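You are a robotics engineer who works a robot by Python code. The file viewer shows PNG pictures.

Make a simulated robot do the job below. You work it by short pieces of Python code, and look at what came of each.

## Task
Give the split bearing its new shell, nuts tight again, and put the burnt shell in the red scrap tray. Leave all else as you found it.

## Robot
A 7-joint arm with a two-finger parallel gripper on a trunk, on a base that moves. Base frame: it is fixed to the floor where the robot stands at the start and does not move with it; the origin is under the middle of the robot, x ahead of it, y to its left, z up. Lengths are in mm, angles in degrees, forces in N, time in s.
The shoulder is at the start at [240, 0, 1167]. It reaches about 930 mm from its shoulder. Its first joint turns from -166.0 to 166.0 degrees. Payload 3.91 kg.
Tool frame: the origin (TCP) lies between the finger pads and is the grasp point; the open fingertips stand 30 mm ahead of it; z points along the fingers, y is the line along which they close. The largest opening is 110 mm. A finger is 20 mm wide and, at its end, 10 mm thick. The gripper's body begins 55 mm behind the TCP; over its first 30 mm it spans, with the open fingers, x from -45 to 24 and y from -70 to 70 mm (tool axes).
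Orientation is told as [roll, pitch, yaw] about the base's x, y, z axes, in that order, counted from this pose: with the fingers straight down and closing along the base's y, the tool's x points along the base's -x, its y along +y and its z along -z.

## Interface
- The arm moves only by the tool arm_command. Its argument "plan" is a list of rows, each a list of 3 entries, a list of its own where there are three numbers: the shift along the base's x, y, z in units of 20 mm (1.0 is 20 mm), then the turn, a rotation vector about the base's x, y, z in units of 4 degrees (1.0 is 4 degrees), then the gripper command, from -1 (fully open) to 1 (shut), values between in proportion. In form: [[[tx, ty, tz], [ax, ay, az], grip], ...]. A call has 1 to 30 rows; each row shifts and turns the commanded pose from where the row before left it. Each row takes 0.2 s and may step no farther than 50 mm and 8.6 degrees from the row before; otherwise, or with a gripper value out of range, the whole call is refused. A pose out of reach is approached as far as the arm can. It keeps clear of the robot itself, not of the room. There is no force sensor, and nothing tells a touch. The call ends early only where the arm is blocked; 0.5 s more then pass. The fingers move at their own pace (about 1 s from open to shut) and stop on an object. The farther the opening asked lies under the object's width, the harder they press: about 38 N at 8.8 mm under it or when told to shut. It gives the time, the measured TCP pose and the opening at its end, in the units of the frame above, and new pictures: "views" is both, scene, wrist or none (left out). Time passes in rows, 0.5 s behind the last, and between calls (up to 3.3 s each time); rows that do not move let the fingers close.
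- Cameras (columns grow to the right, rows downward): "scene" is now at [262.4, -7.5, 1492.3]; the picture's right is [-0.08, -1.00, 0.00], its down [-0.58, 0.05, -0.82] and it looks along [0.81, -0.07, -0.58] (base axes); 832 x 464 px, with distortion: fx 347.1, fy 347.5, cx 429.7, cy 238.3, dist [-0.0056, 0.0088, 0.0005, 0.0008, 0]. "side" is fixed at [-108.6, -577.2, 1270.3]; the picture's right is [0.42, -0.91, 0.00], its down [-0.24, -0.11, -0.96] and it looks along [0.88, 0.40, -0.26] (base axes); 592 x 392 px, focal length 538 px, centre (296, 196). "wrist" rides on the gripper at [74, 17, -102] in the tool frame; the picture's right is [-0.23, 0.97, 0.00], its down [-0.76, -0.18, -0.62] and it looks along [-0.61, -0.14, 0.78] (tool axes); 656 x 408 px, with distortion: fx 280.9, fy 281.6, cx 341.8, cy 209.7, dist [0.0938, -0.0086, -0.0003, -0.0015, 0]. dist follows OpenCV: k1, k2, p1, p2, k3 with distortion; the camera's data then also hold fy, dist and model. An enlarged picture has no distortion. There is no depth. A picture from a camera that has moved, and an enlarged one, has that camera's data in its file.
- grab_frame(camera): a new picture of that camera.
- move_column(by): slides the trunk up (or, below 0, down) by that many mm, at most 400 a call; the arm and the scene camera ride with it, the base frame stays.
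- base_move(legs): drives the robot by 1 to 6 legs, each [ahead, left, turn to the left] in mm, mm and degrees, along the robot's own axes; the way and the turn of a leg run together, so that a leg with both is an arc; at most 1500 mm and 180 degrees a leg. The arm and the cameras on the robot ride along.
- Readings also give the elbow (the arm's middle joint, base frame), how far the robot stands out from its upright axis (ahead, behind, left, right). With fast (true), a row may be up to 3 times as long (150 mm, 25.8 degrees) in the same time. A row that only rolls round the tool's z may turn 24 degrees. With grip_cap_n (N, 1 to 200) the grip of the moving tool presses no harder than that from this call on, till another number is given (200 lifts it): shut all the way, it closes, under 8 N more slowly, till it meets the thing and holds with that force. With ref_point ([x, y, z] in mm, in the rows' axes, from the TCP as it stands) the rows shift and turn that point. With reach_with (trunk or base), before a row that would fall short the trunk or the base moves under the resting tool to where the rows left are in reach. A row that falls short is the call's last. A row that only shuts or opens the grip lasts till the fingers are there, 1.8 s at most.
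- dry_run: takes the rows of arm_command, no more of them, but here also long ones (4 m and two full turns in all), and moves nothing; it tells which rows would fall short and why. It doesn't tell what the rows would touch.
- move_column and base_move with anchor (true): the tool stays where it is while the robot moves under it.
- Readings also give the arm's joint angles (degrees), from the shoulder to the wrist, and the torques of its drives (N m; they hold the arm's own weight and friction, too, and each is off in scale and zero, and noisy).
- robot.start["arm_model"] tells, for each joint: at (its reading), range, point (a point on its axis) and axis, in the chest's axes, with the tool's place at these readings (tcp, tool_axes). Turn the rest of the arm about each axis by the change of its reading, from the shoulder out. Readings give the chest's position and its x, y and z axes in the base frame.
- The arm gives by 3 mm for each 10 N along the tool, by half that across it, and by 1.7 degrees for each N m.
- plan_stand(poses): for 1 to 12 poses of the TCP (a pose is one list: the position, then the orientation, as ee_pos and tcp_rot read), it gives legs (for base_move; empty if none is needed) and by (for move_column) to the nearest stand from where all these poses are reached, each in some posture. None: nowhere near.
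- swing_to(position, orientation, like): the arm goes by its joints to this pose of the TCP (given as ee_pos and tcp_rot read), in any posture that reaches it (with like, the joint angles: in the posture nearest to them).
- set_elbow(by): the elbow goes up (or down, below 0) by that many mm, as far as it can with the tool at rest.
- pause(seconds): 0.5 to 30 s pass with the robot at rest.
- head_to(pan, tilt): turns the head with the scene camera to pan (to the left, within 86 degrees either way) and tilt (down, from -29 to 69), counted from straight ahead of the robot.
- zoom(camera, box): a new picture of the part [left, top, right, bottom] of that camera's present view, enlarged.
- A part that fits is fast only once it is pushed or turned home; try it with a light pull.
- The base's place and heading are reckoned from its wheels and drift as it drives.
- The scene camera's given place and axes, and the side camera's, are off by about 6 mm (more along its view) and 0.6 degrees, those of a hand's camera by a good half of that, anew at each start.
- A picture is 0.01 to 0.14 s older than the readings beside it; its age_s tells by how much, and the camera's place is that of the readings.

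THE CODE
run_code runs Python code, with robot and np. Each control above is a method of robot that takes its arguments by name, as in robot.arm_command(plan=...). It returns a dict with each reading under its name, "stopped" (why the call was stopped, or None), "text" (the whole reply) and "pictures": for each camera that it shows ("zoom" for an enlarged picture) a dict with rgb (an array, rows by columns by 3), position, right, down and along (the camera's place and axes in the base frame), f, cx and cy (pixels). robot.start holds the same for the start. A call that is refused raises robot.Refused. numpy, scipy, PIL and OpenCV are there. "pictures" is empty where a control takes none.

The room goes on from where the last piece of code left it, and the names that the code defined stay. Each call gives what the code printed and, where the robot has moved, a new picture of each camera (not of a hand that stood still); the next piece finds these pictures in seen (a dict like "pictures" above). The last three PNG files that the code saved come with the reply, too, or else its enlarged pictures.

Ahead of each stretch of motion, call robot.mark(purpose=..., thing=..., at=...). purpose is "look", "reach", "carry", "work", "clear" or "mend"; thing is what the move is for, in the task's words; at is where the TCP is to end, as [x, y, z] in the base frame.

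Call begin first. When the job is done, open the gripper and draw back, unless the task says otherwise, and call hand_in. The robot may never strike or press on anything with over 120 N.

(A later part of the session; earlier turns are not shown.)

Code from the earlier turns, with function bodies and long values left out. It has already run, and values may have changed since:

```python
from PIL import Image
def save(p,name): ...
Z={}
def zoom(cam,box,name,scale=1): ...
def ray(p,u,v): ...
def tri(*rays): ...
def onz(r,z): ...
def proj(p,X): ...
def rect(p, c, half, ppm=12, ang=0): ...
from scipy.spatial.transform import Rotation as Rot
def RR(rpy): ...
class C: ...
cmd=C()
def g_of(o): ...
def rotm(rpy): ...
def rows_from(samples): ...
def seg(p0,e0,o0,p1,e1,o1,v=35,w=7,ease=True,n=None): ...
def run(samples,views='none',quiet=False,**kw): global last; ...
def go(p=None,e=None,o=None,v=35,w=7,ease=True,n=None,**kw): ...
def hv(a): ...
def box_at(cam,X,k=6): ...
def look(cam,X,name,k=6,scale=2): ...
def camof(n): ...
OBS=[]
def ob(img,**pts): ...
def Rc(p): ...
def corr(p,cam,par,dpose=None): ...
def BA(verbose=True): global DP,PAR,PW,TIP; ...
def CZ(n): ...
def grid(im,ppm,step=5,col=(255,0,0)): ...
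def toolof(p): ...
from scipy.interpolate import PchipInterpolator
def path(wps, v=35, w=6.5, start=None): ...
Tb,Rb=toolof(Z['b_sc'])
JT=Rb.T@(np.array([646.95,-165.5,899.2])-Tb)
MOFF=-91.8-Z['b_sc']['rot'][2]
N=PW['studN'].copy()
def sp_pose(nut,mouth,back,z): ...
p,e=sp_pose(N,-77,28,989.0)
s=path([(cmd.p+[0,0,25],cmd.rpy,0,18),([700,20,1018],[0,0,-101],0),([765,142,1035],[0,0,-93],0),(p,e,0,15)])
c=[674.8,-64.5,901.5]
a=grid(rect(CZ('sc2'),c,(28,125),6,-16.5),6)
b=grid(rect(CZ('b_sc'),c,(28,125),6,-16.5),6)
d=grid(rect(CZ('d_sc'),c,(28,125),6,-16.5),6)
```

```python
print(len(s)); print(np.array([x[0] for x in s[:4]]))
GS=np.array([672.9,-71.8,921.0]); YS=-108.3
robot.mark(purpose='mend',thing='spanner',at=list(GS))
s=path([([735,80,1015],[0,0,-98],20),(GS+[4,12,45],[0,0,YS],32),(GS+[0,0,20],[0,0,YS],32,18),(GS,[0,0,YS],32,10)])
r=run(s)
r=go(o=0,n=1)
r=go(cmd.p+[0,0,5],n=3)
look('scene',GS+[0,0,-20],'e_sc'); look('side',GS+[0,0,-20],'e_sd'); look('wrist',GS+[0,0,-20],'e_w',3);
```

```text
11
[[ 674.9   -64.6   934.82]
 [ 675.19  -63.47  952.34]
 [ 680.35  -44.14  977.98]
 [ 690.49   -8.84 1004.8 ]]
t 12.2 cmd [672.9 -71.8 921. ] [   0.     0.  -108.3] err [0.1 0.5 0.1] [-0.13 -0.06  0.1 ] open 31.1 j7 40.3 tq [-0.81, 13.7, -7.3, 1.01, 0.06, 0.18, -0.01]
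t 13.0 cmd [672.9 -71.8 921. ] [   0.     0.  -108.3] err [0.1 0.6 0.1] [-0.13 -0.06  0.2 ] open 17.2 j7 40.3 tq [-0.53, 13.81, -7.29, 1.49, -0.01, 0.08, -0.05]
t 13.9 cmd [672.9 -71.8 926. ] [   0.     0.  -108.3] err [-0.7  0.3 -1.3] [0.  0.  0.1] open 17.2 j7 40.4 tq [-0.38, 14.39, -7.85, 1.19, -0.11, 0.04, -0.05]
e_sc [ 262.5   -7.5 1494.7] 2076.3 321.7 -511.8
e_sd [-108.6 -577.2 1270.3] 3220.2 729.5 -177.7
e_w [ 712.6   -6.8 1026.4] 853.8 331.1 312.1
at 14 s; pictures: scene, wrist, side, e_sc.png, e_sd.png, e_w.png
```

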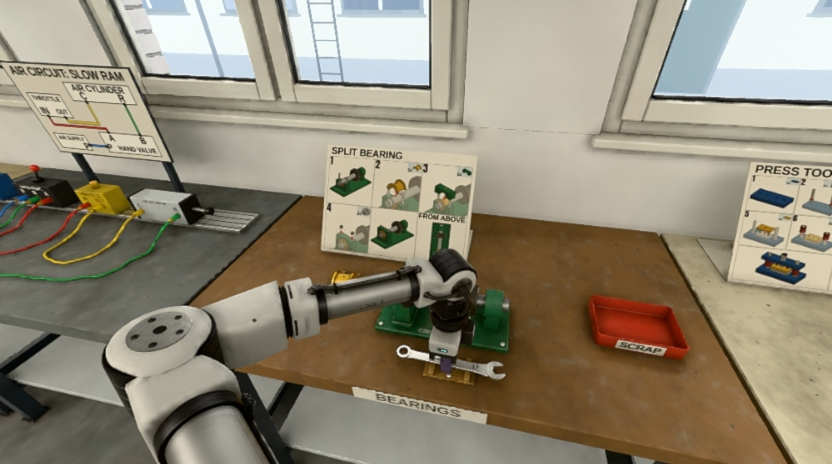

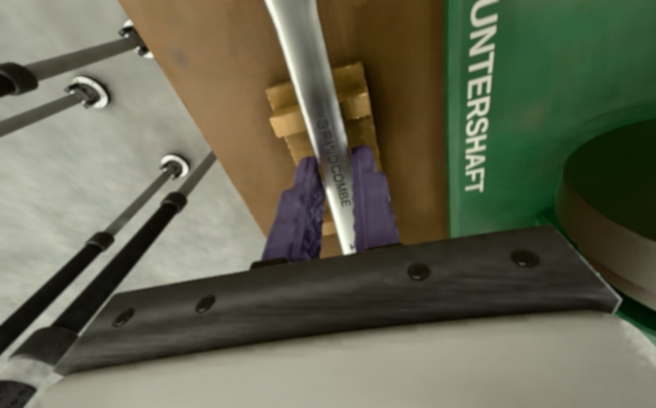

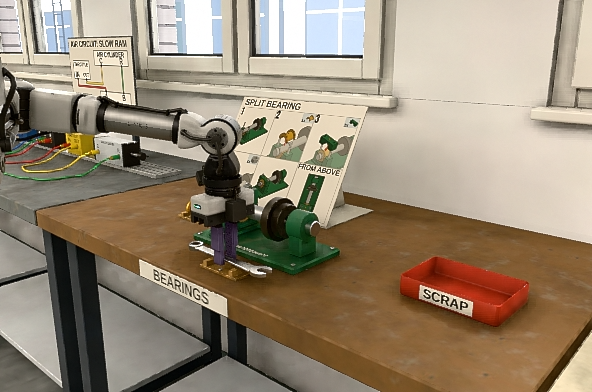

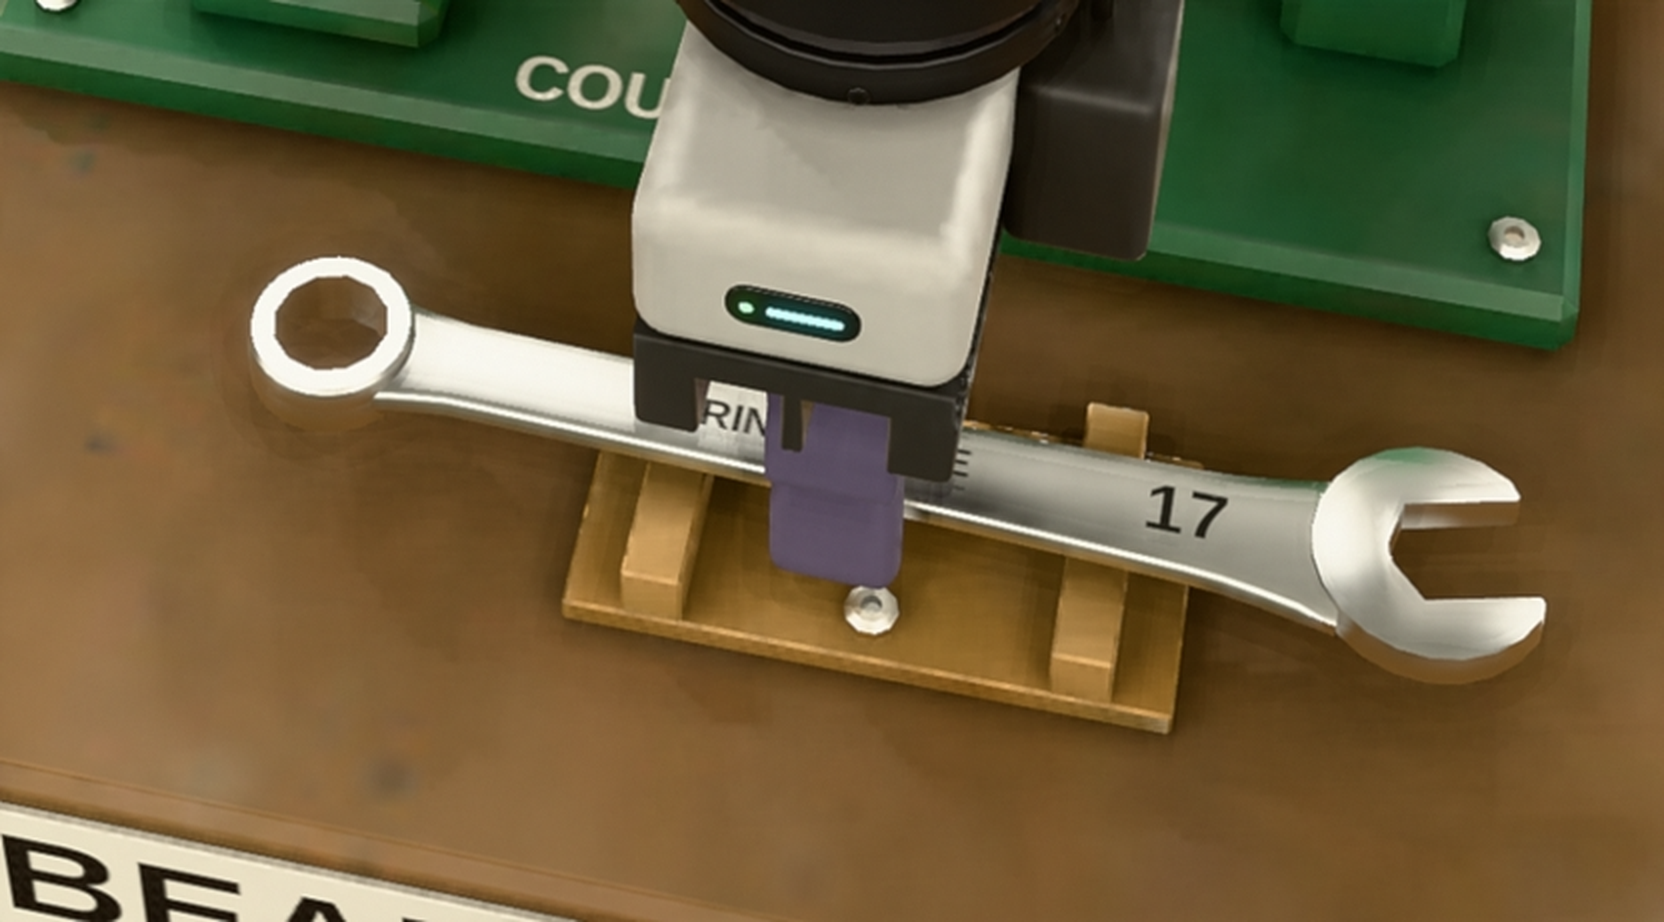

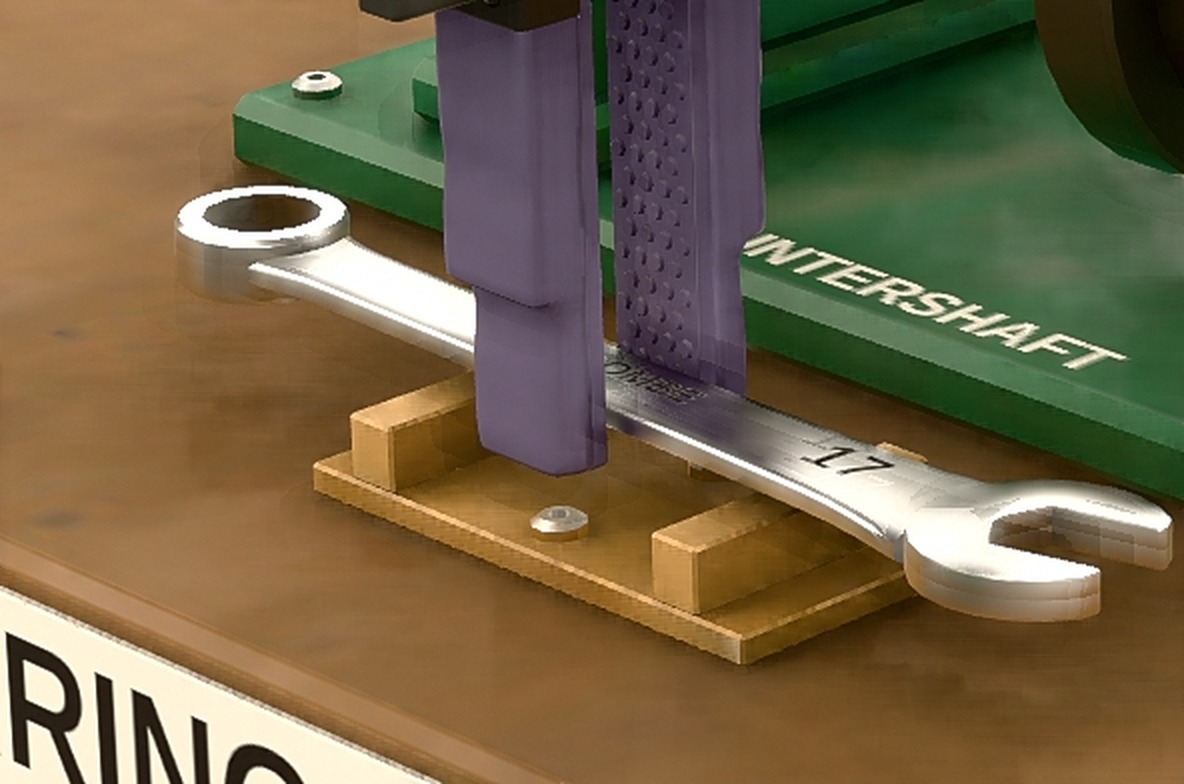

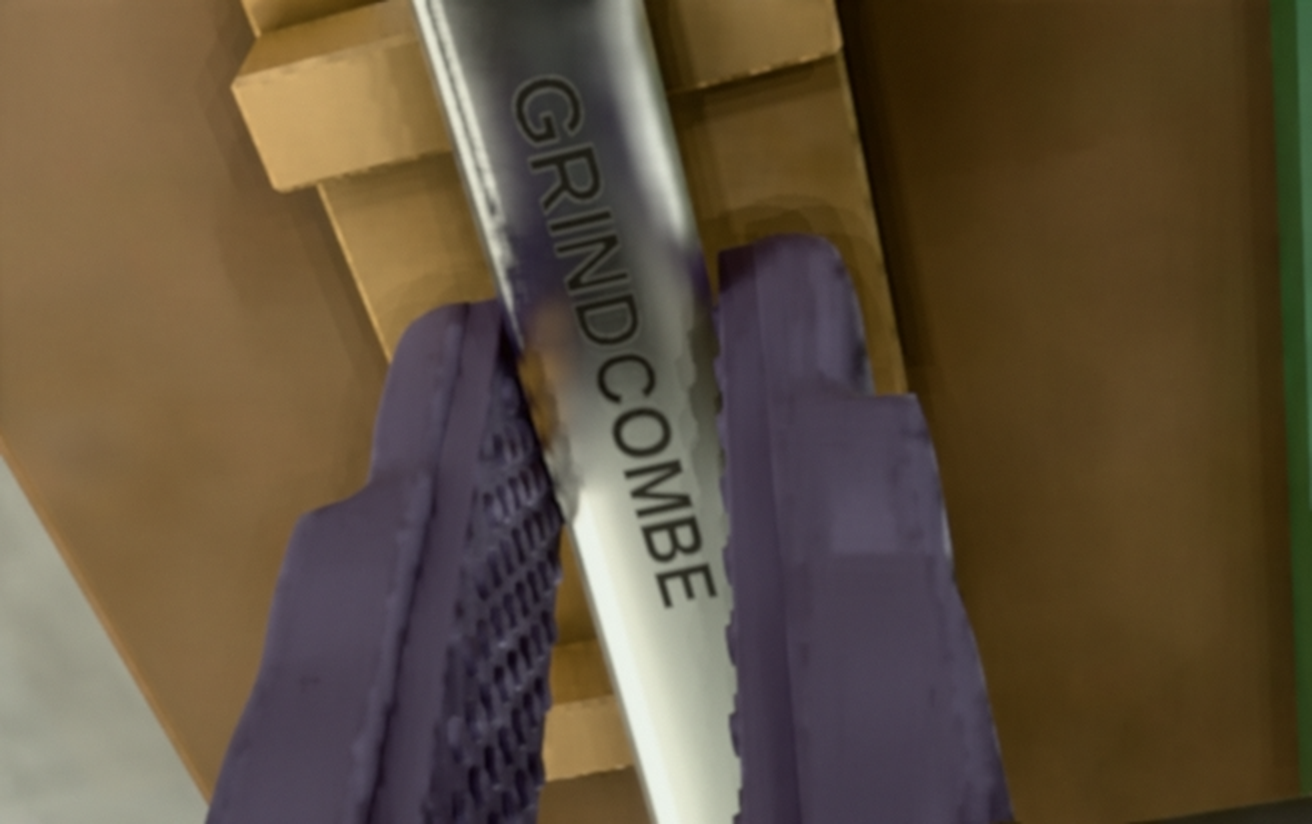

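```python
def T2(a,uva,b,uvb):
    x,e=tri(ray(CZ(a),uva[0]/2,uva[1]/2),ray(CZ(b),uvb[0]/2,uvb[1]/2)); return np.append(x,e[0])
print('ring',T2('e_sc',(331,326),'e_sd',(262,212)),'A',T2('e_sc',(1520,499),'e_sd',(1171,523)),'B',T2('e_sc',(1545,598),'e_sd',(1099,570)))
print('d ring',T2('d_sc',(305,332),'d_sd',(238,215)),'A',T2('d_sc',(1475,508),'d_sd',(1147,535)),'B',T2('d_sc',(1499,604),'d_sd',(1074,579)))
r=robot.pause(seconds=2); last=r; print(r['ee_pos'],r['opening'],r['time'])
look('scene',GS+[0,0,-20],'f_sc'); look('side',GS+[0,0,-20],'f_sd'); look('wrist',GS+[0,0,-20],'f_w',3);
```

```text
ring [700.83  14.   908.13   0.05] A [ 654.28 -176.1   906.3     0.39] B [ 635.64 -174.94  906.63    0.42]
d ring [701.87  13.42 904.87   0.27] A [ 654.44 -176.13  902.65    0.42] B [ 635.83 -174.84  903.47    0.34]
[672.2, -71.4, 924.7] 17.2 15.9
f_sc [ 262.5   -7.5 1494.7] 2076.3 321.7 -511.8
f_sd [-108.6 -577.2 1270.3] 3220.2 729.5 -177.7
f_w [ 712.6   -6.8 1026.3] 857.5 329.7 312.5
at 16 s; pictures: scene, wrist, side, f_sc.png, f_sd.png, f_w.png
```

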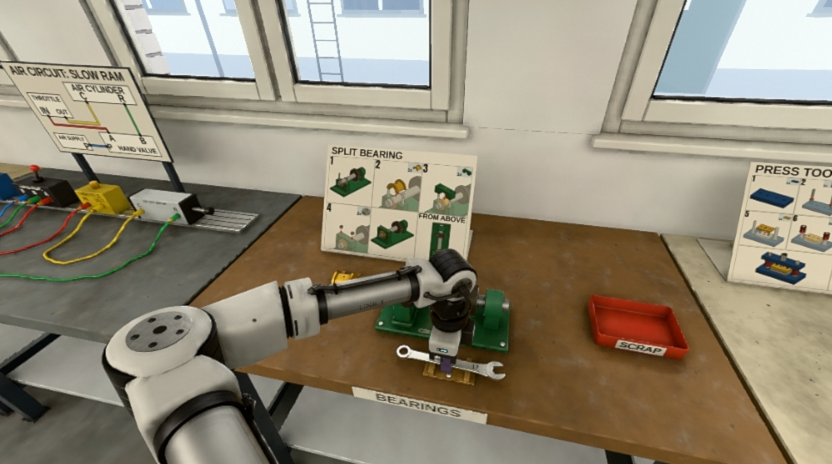

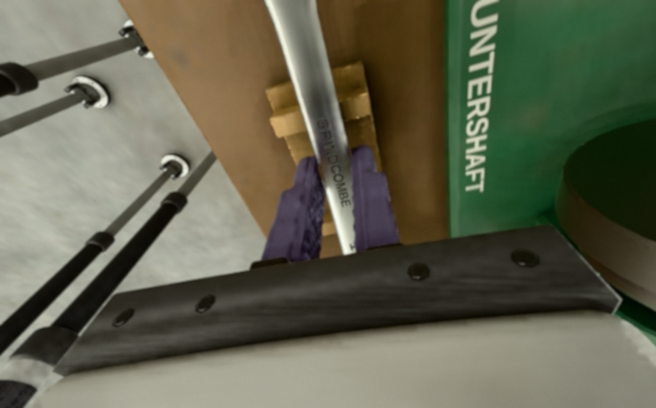

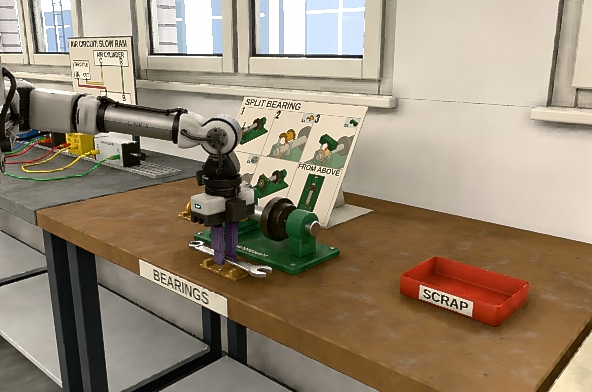

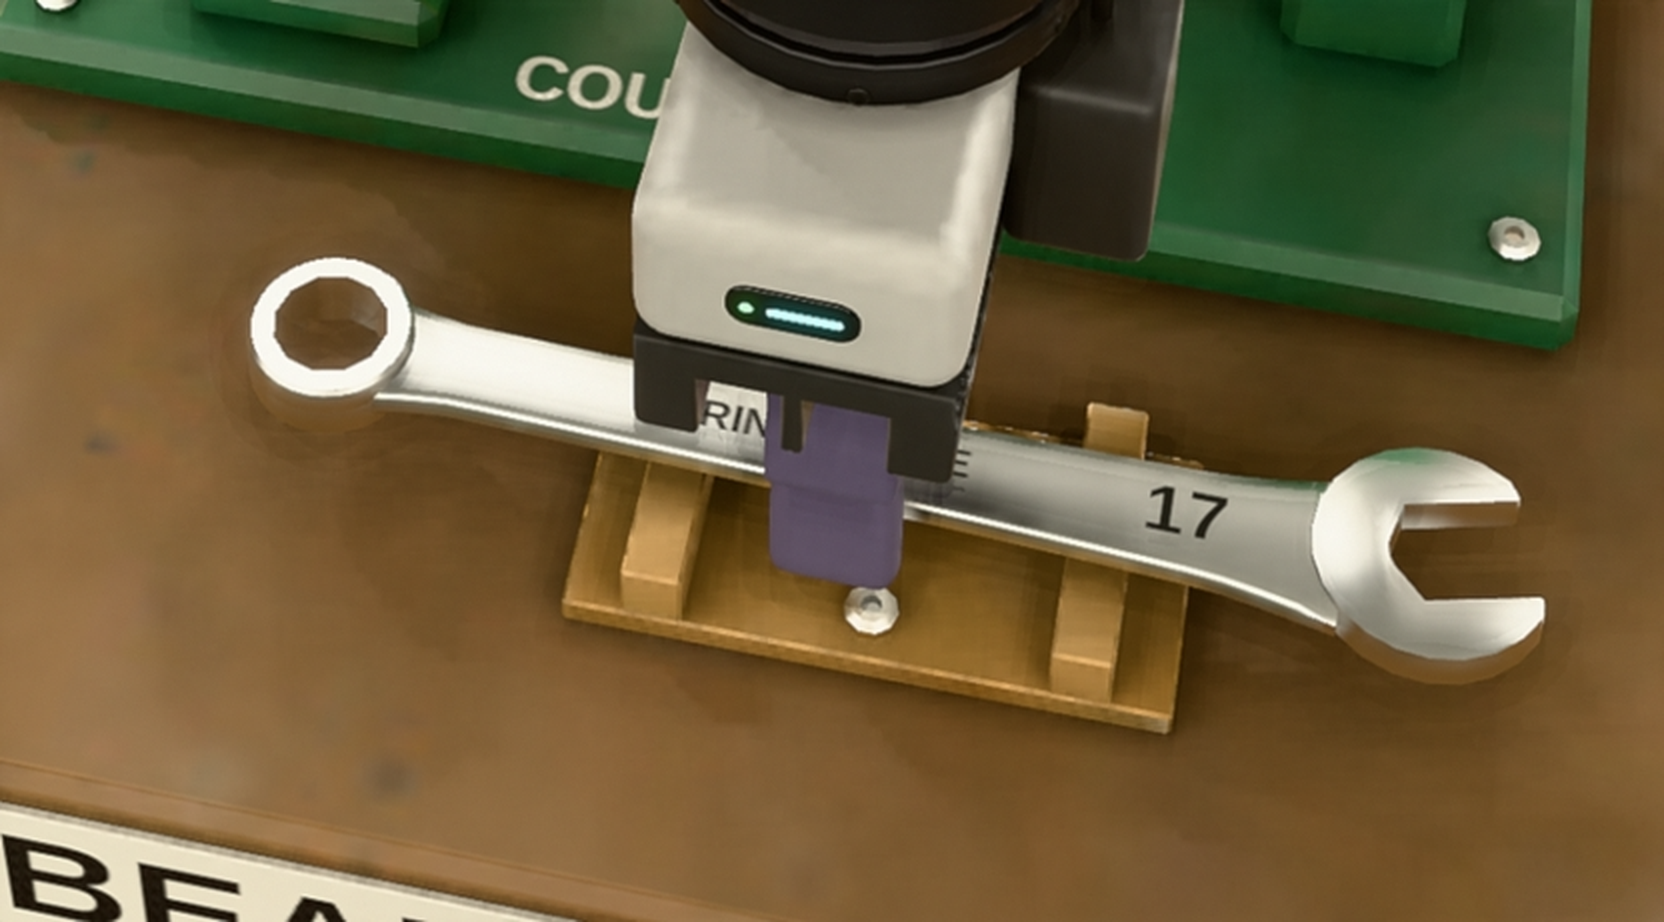

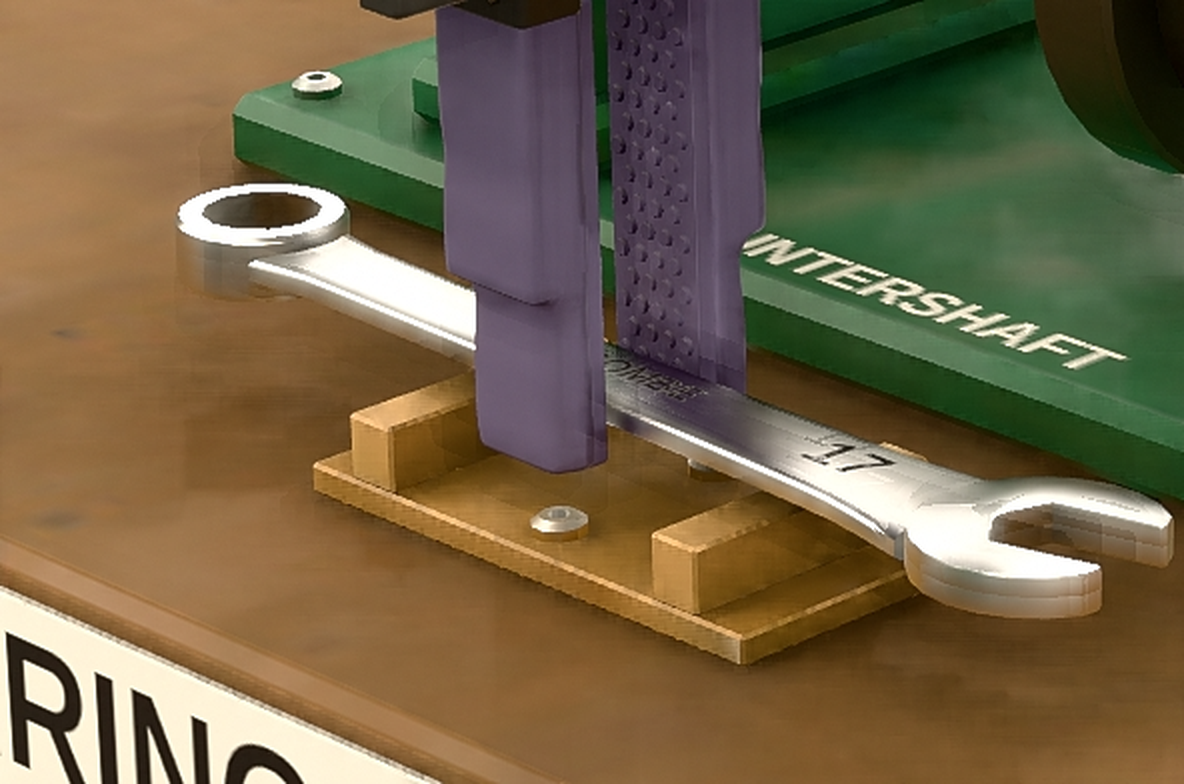

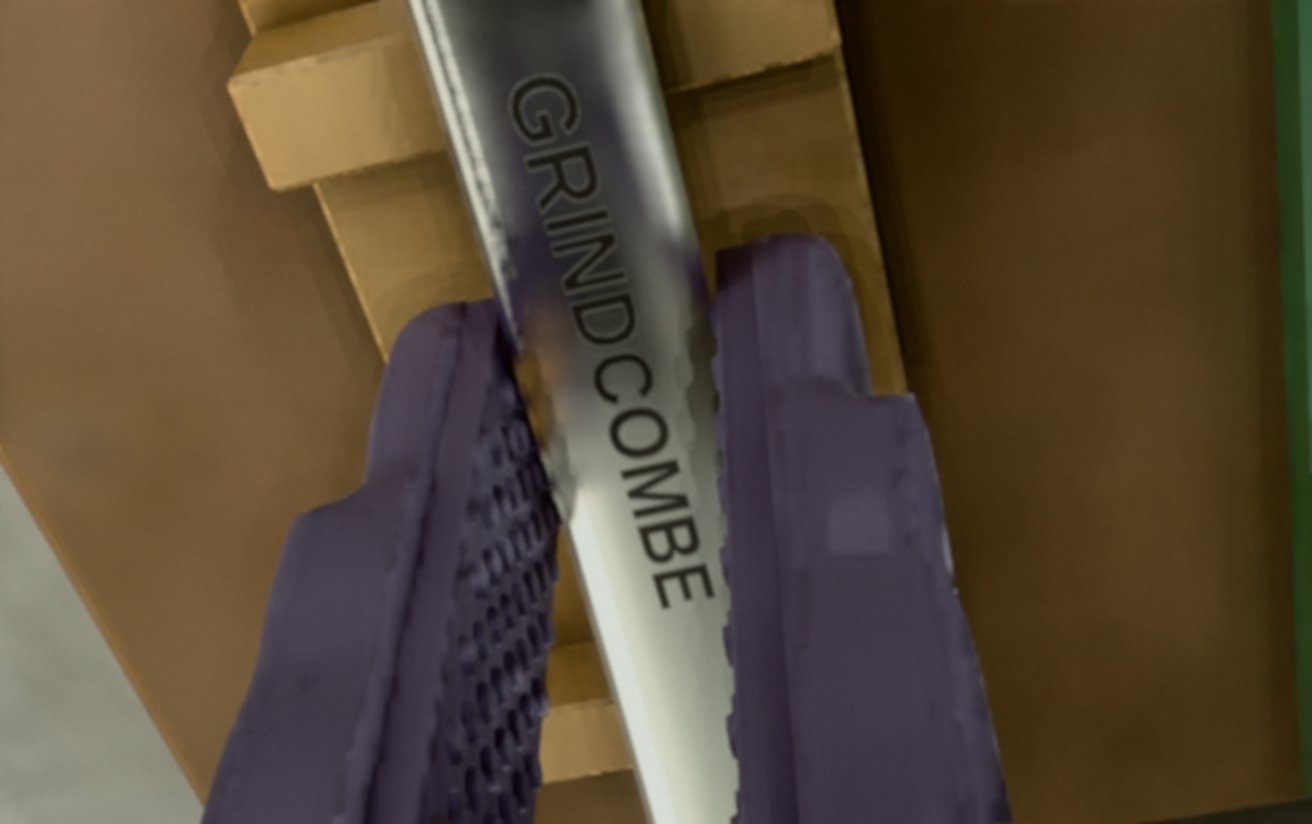

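```python
Tb,Rb=toolof(Z['f_sc'])
JT=Rb.T@(np.array([645.5,-162.6,903.0])-Tb); MOFF=15.1
print(JT)
p,e=sp_pose(N,-77,28,989.0); print(p,e)
robot.mark(purpose='carry',thing='spanner to the near nut',at=list(p))
r=run(path([(cmd.p+[0,0,28],cmd.rpy,0,8)]))
assert r['opening']>16.5
s=path([([700,10,1018],[0,0,-101],0,22),([765,130,1035],[0,0,-93],0,25),(p,e,0,12)])
r=run(s)
look('scene',N+[0,15,-5],'c_sc'); look('side',N+[0,15,-5],'c_sd');
```

```text
[-94.98   3.12  21.7 ]
[ 787.54  134.11 1010.7 ] [  0.    0.  -92.1]
t 17.2 cmd [672.9 -71.8 954. ] [   0.     0.  -108.3] err [-1.1  1.1 -2. ] [0.  0.  0.1] open 17.2 j7 40.6 tq [-0.07, 13.58, -7.61, 0.24, -0.01, 0.03, -0.1]
t 20.4 cmd [ 787.54  134.11 1010.7 ] [  0.    0.  -92.1] err [ 0.06  0.89 -1.3 ] [-0.2  -0.09  0.  ] open 17.2 j7 62.1 tq [-0.43, 17.75, -7.96, 0.45, 0.07, 0.17, -0.11]
c_sc [ 262.6   -7.4 1491.5] 2076.7 638.9 -63.8
c_sd [-108.6 -577.2 1270.3] 3220.2 795.3 234.9
at 20 s; pictures: scene, wrist, side, c_sc.png, c_sd.png
```

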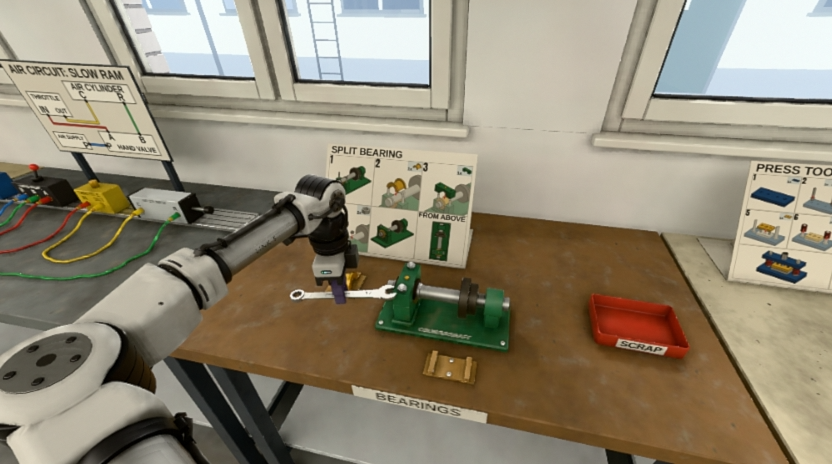

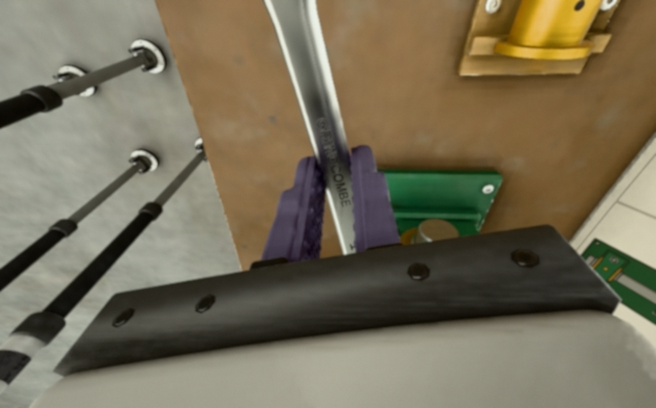

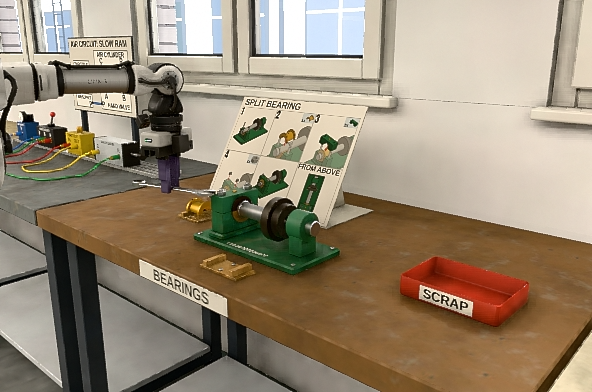

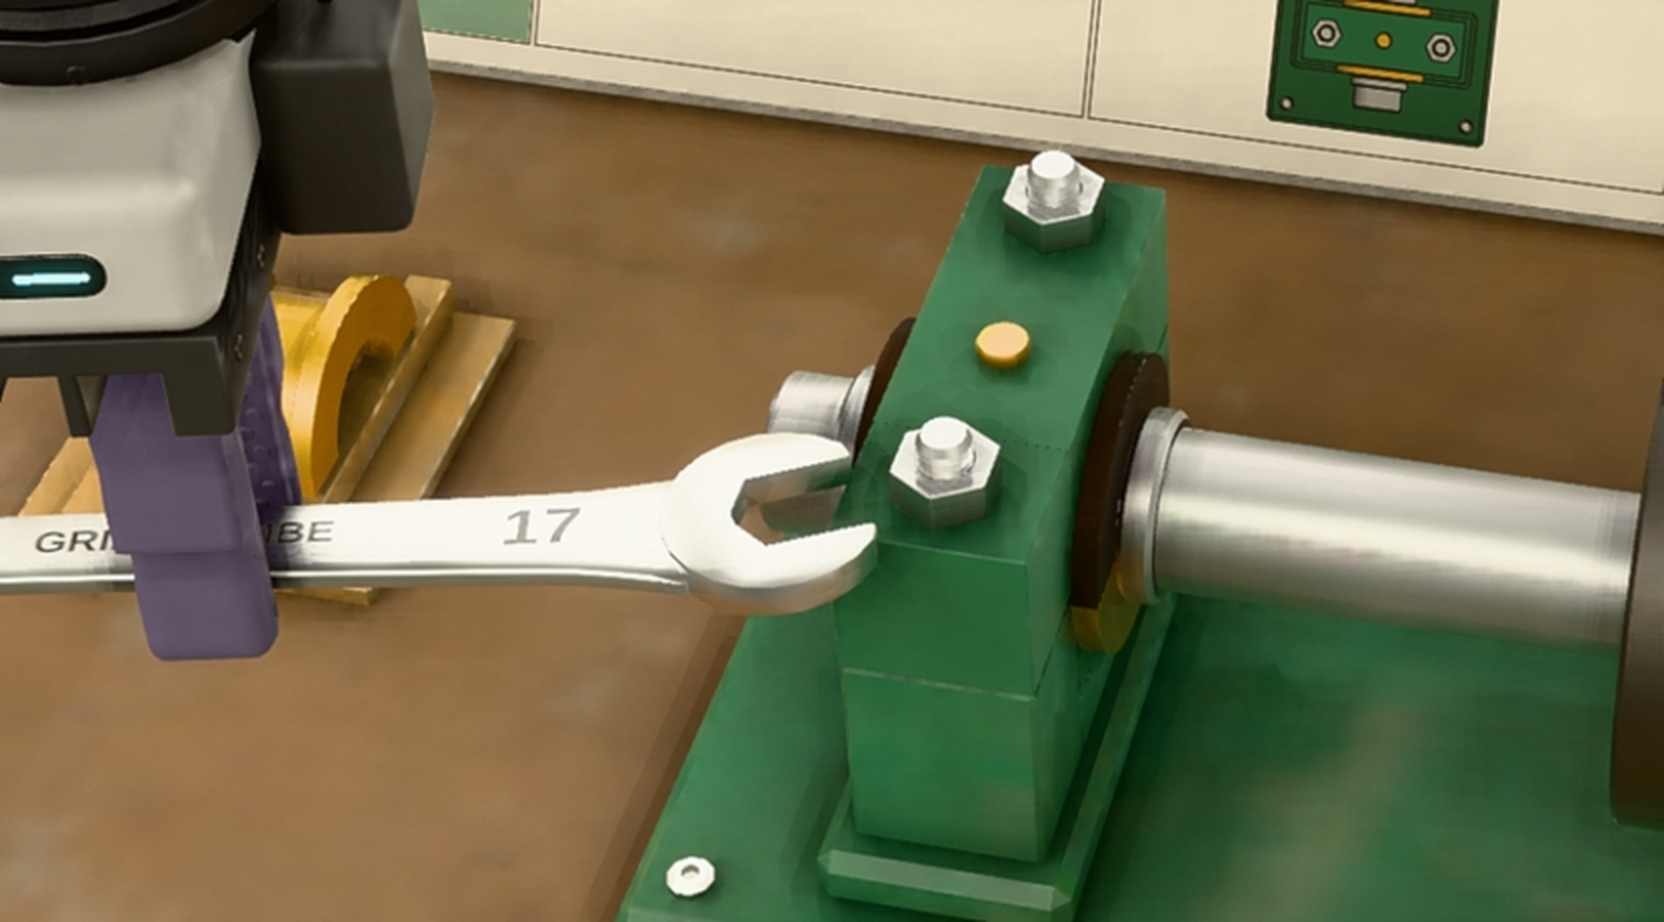

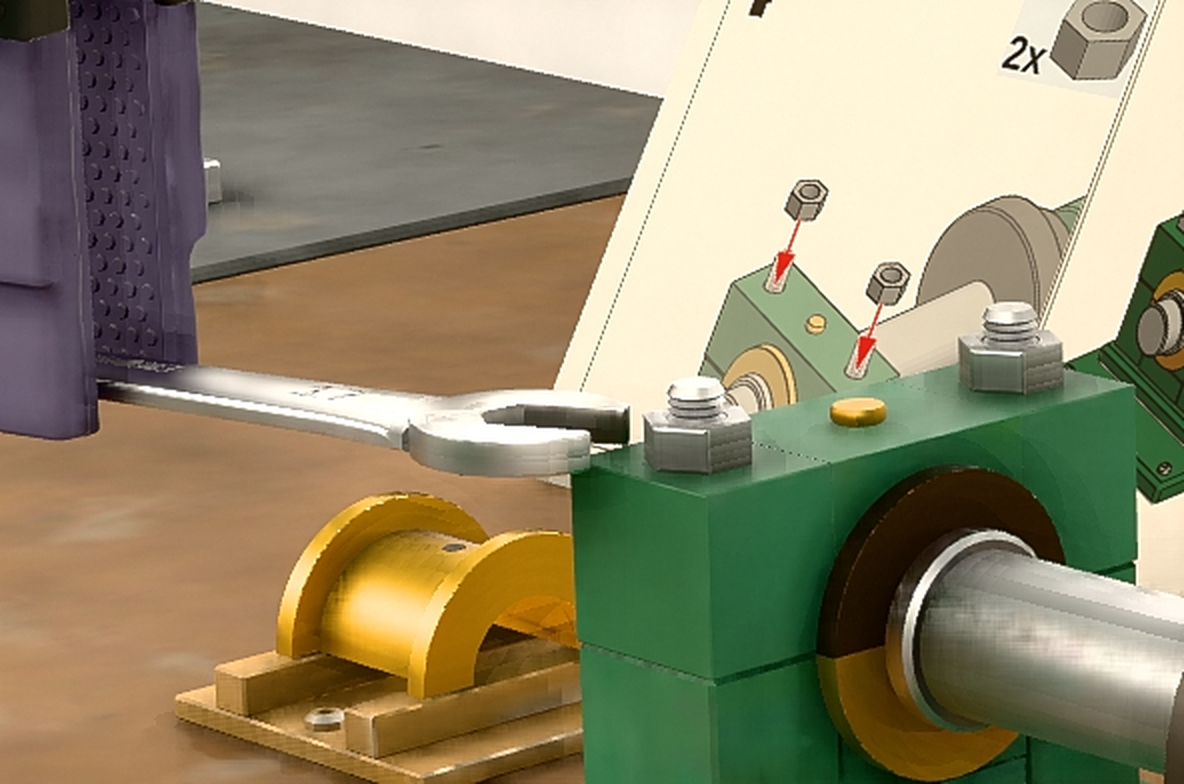

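```python
A=T2('c_sc',(851,456),'c_sd',(629,408)); B=T2('c_sc',(875,523),'c_sd',(590,432)); S=T2('c_sc',(944,434),'c_sd',(696,383))
print(A,B,S,N)
Image.fromarray(grid(rect(CZ('c_sc'),[N[0],N[1],990.8]-15*hv(-77),(22,40),18,13),18)).save('r1.png')
```

```text
[797.27  28.21 989.36   0.17] [779.45  24.16 990.04   0.14] [793.59  11.83 996.65   0.06] [793.47  11.8  996.5 ]
at 20 s; pictures: r1.png
```

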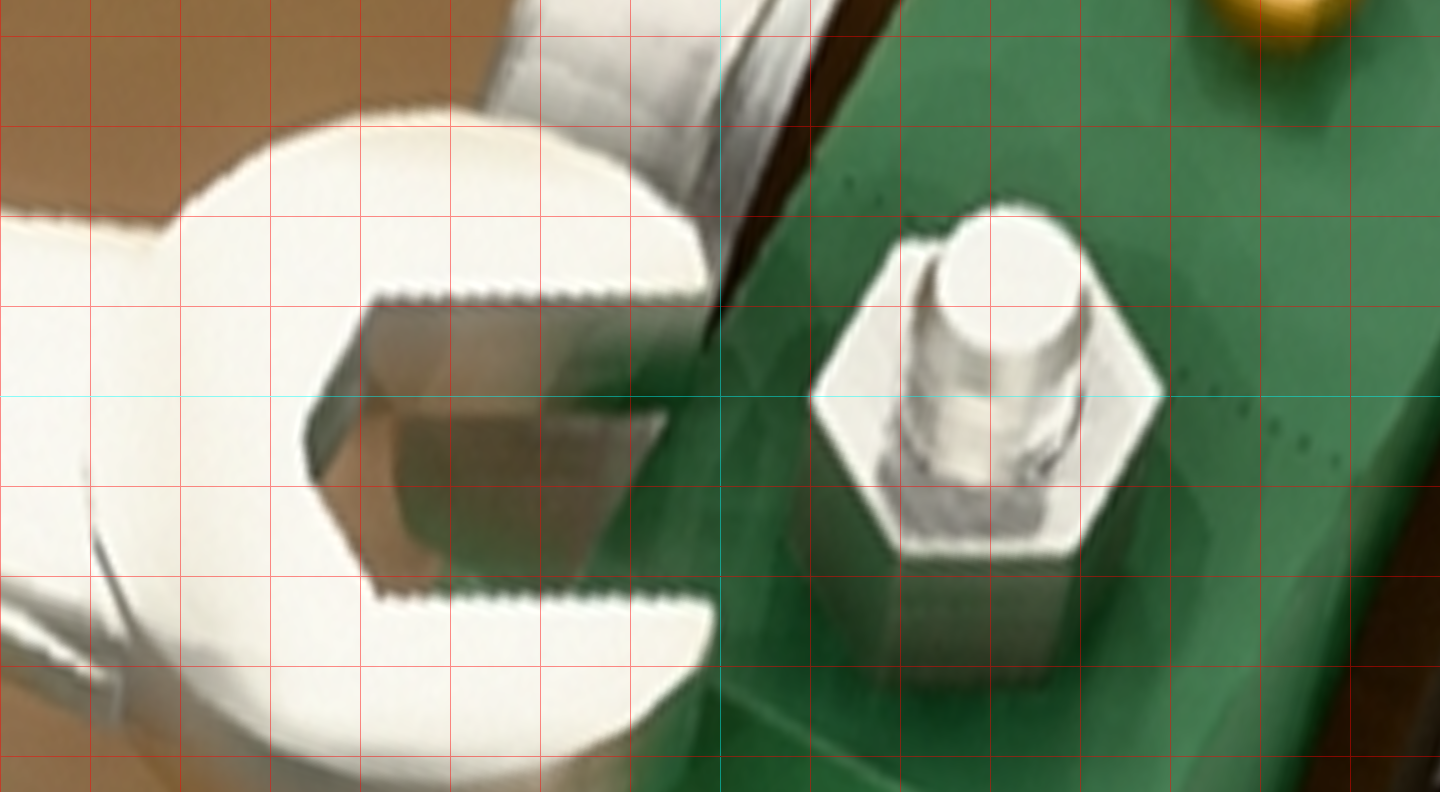

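```python
Jact=np.array([N[0],N[1],986.0])-28.2*hv(-77)-1.8*hv(13)
JT=RR(last['tcp_rot']).T@(Jact-np.array(last['ee_pos'])); print(JT)
def jaw_now(): return np.array(last['ee_pos'])+RR(last['tcp_rot'])@JT
e0=np.array([0.,0.5,-1.3])
p1,e=sp_pose(N,-77,22,987.5); p2,e=sp_pose(N,-77,0.3,987.3)
robot.mark(purpose='work',thing='near nut: set the spanner on',at=list(p2))
r=run(path([(p1-e0,e,0,4),(p2-e0,e,0,4)]))
print(jaw_now()-N)
look('scene',N+[0,15,-5],'g_sc'); look('side',N+[0,15,-5],'g_sd');
Image.fromarray(grid(rect(CZ('g_sc'),[N[0],N[1],990.8],(22,30),18,13),18)).save('r1.png')
```

```text
[-96.06   1.26  23.74]
t 22.3 cmd [ 795.67  107.64 1012.34] [  0.    0.  -92.1] err [-1.07  1.06 -1.14] [ 0.1 -0.   0. ] open 17.2 j7 59.6 tq [0.37, 17.31, -8.48, -0.02, -0.1, 0.55, -0.17]
[-1.13  0.9  -9.21]
g_sc [ 262.4   -7.4 1491.7] 2051.8 636.2 -63.2
g_sd [-108.6 -577.2 1270.3] 3220.2 795.3 234.9
at 22 s; pictures: scene, wrist, side, g_sc.png, g_sd.png, r1.png
```

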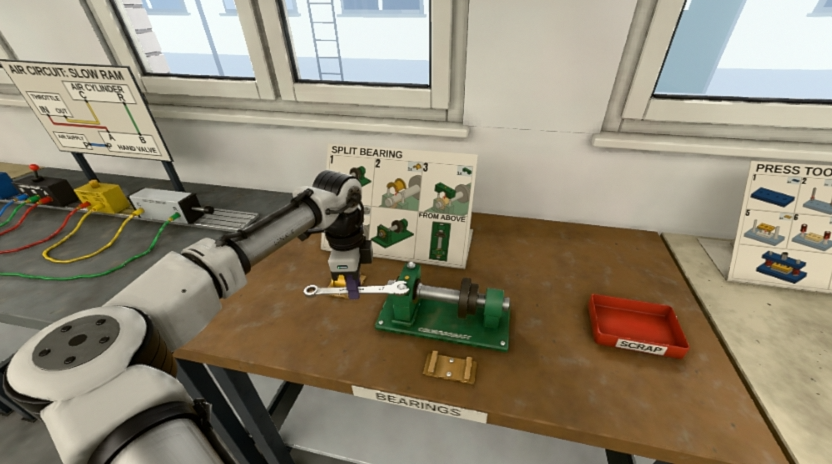

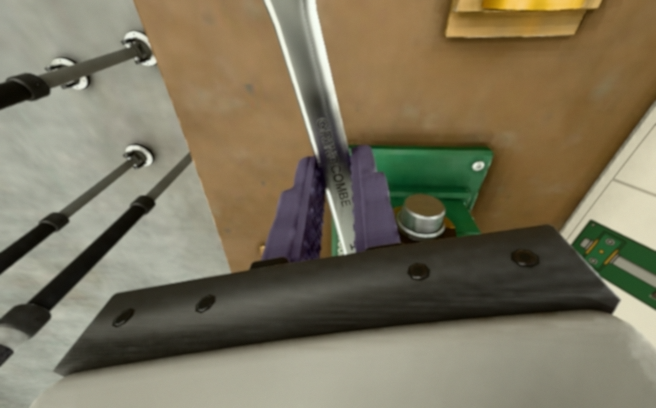

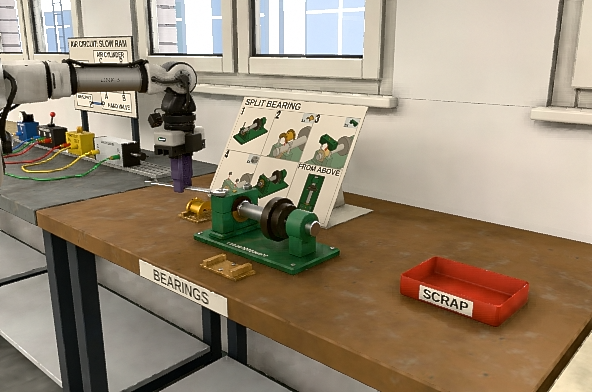

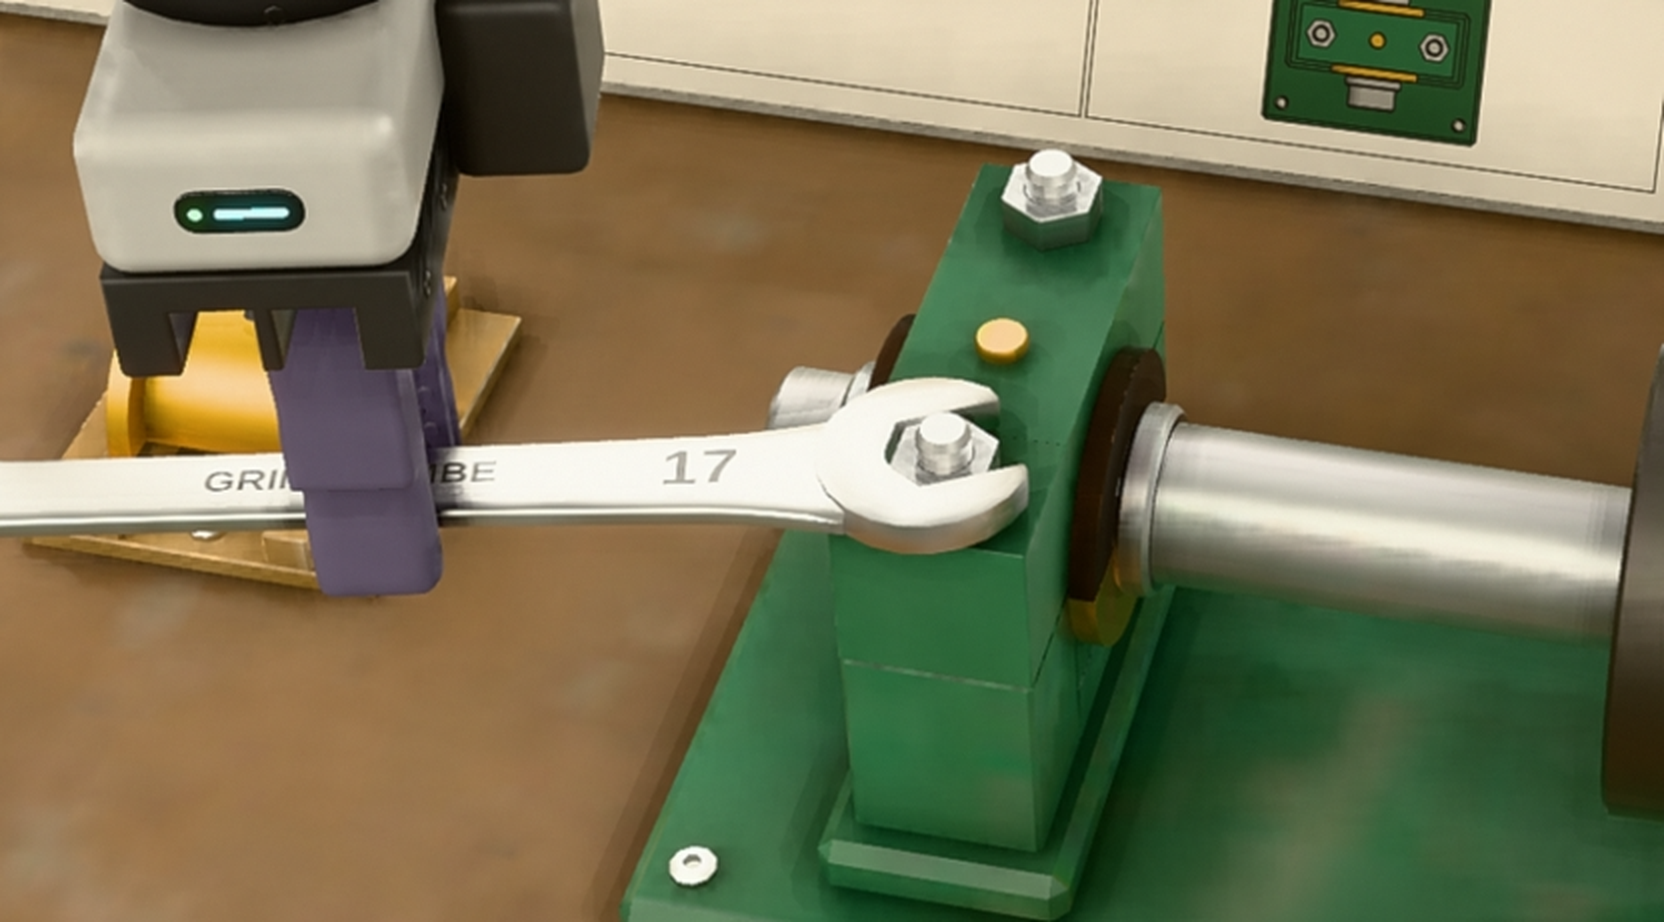

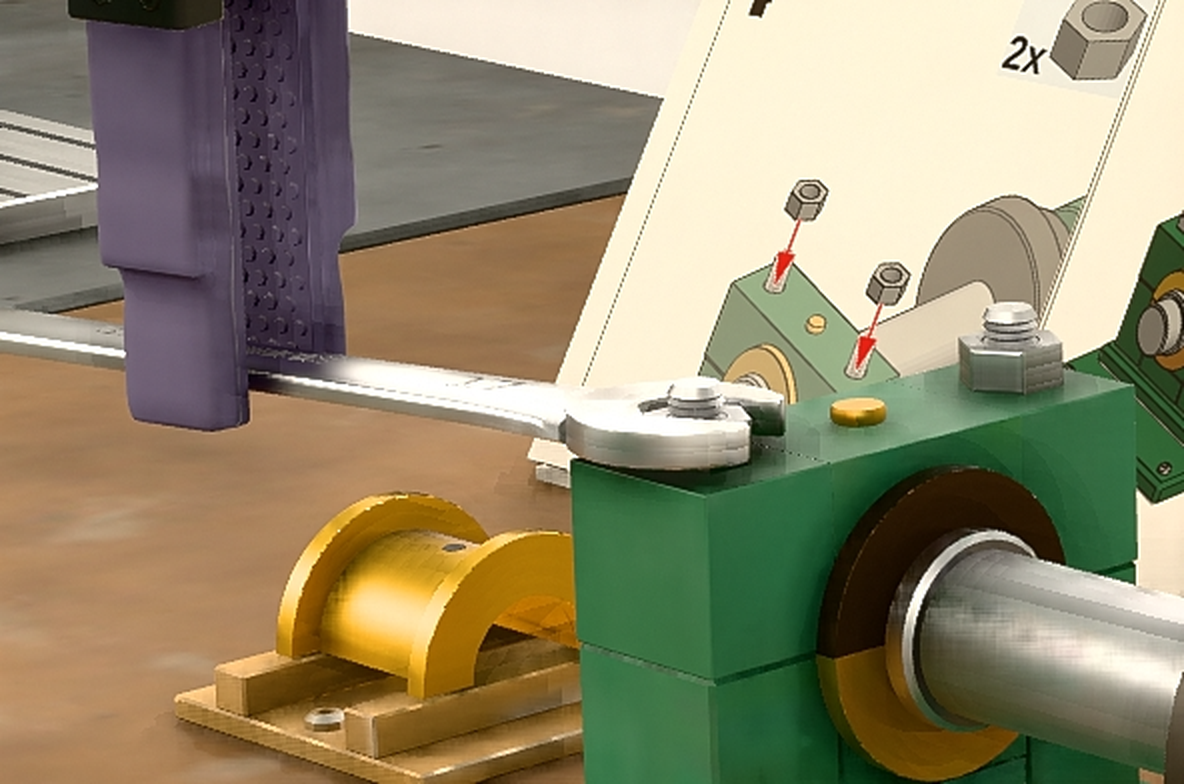

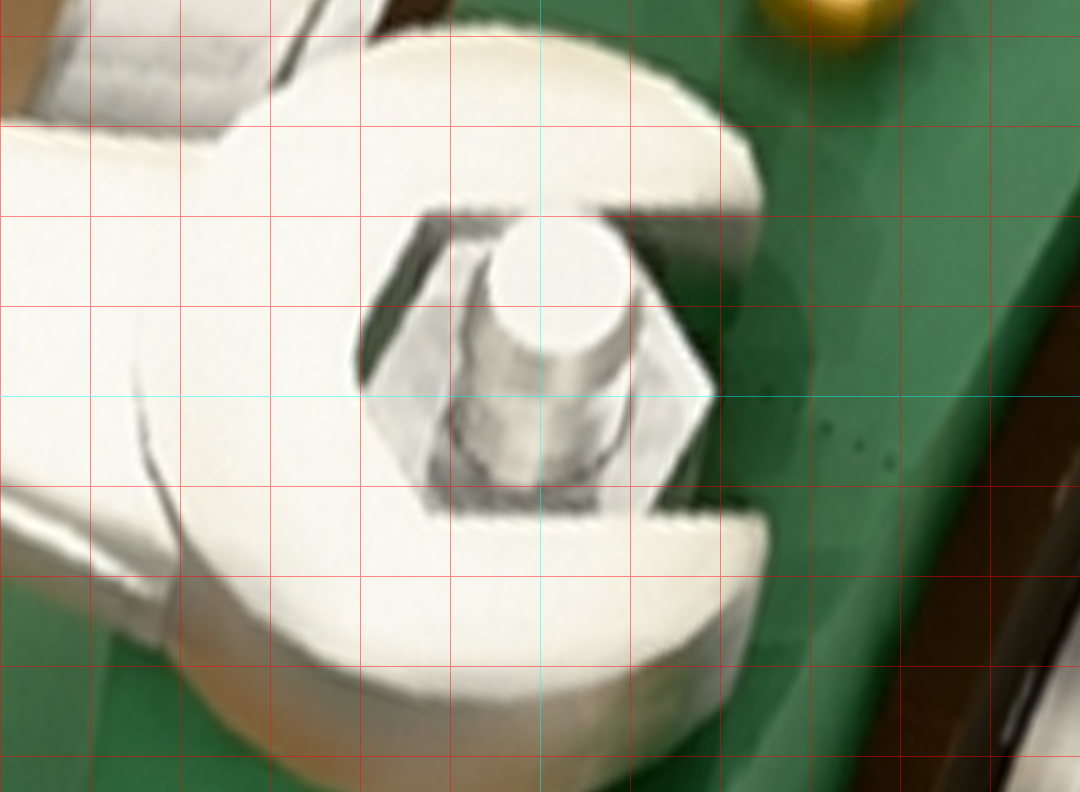

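```python
def arc(c,deg,step=2.0,dz=0,o=None):
    n=int(np.ceil(abs(deg)/step)); out=[]; c=np.array([c[0],c[1],0.])
    for i in range(1,n+1):
        a=deg*i/n; Rz=Rot.from_euler('z',a,degrees=True).as_matrix()
        out.append((c+Rz@(cmd.p-c)+[0,0,dz*min(1,2*i/n)],cmd.rpy+[0,0,a],cmd.open if o is None else o))
    return out
def load(c):
    d=np.array(last['ee_pos'])-cmd.p; rad=cmd.p-np.array(c); rad[2]=0; rad/=np.linalg.norm(rad); tan=np.cross([0,0,1],rad)
    print('  lag tan %.1f rad %.1f z %.1f yaw %.1f open %.1f'%(d@tan,d@rad,d[2],(last['tcp_rot'][2]-cmd.rpy[2]+180)%360-180,last['opening']))
PIV=cmd.p+RR(cmd.rpy)@JT+np.array([-0.5,0.5,0]); print(PIV,N)
load(N)
s=arc(PIV,12,2,dz=-0.8)
robot.mark(purpose='work',thing='near nut: loosen with the spanner',at=list(s[-1][0]))
r=run(s); load(N)
look('scene',N+[0,15,-5],'g_sc'); look('side',N+[0,15,-5],'g_sd');
Image.fromarray(grid(rect(CZ('g_sc'),[N[0],N[1],990.8],(22,30),18,25),18)).save('r1.png')
```

```text
[792.91  12.09 988.6 ] [793.47  11.8  996.5 ]
  lag tan 1.1 rad 1.0 z -1.1 yaw 0.0 open 17.2
t 24.0 cmd [ 775.74  106.12 1011.54] [  0.    0.  -80.1] err [-0.44 -0.32 -0.84] [ 0.1   0.02 -0.2 ] open 17.2 j7 45.4 tq [-0.02, 16.34, -7.96, -0.49, 0.14, 0.19, -0.22]
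  lag tan 0.5 rad -0.2 z -0.8 yaw -0.2 open 17.2
g_sc [ 262.3   -7.5 1491.7] 2051.8 636.2 -63.2
g_sd [-108.6 -577.2 1270.3] 3220.2 795.3 234.9
at 24 s; pictures: scene, wrist, side, g_sc.png, g_sd.png, r1.png
```

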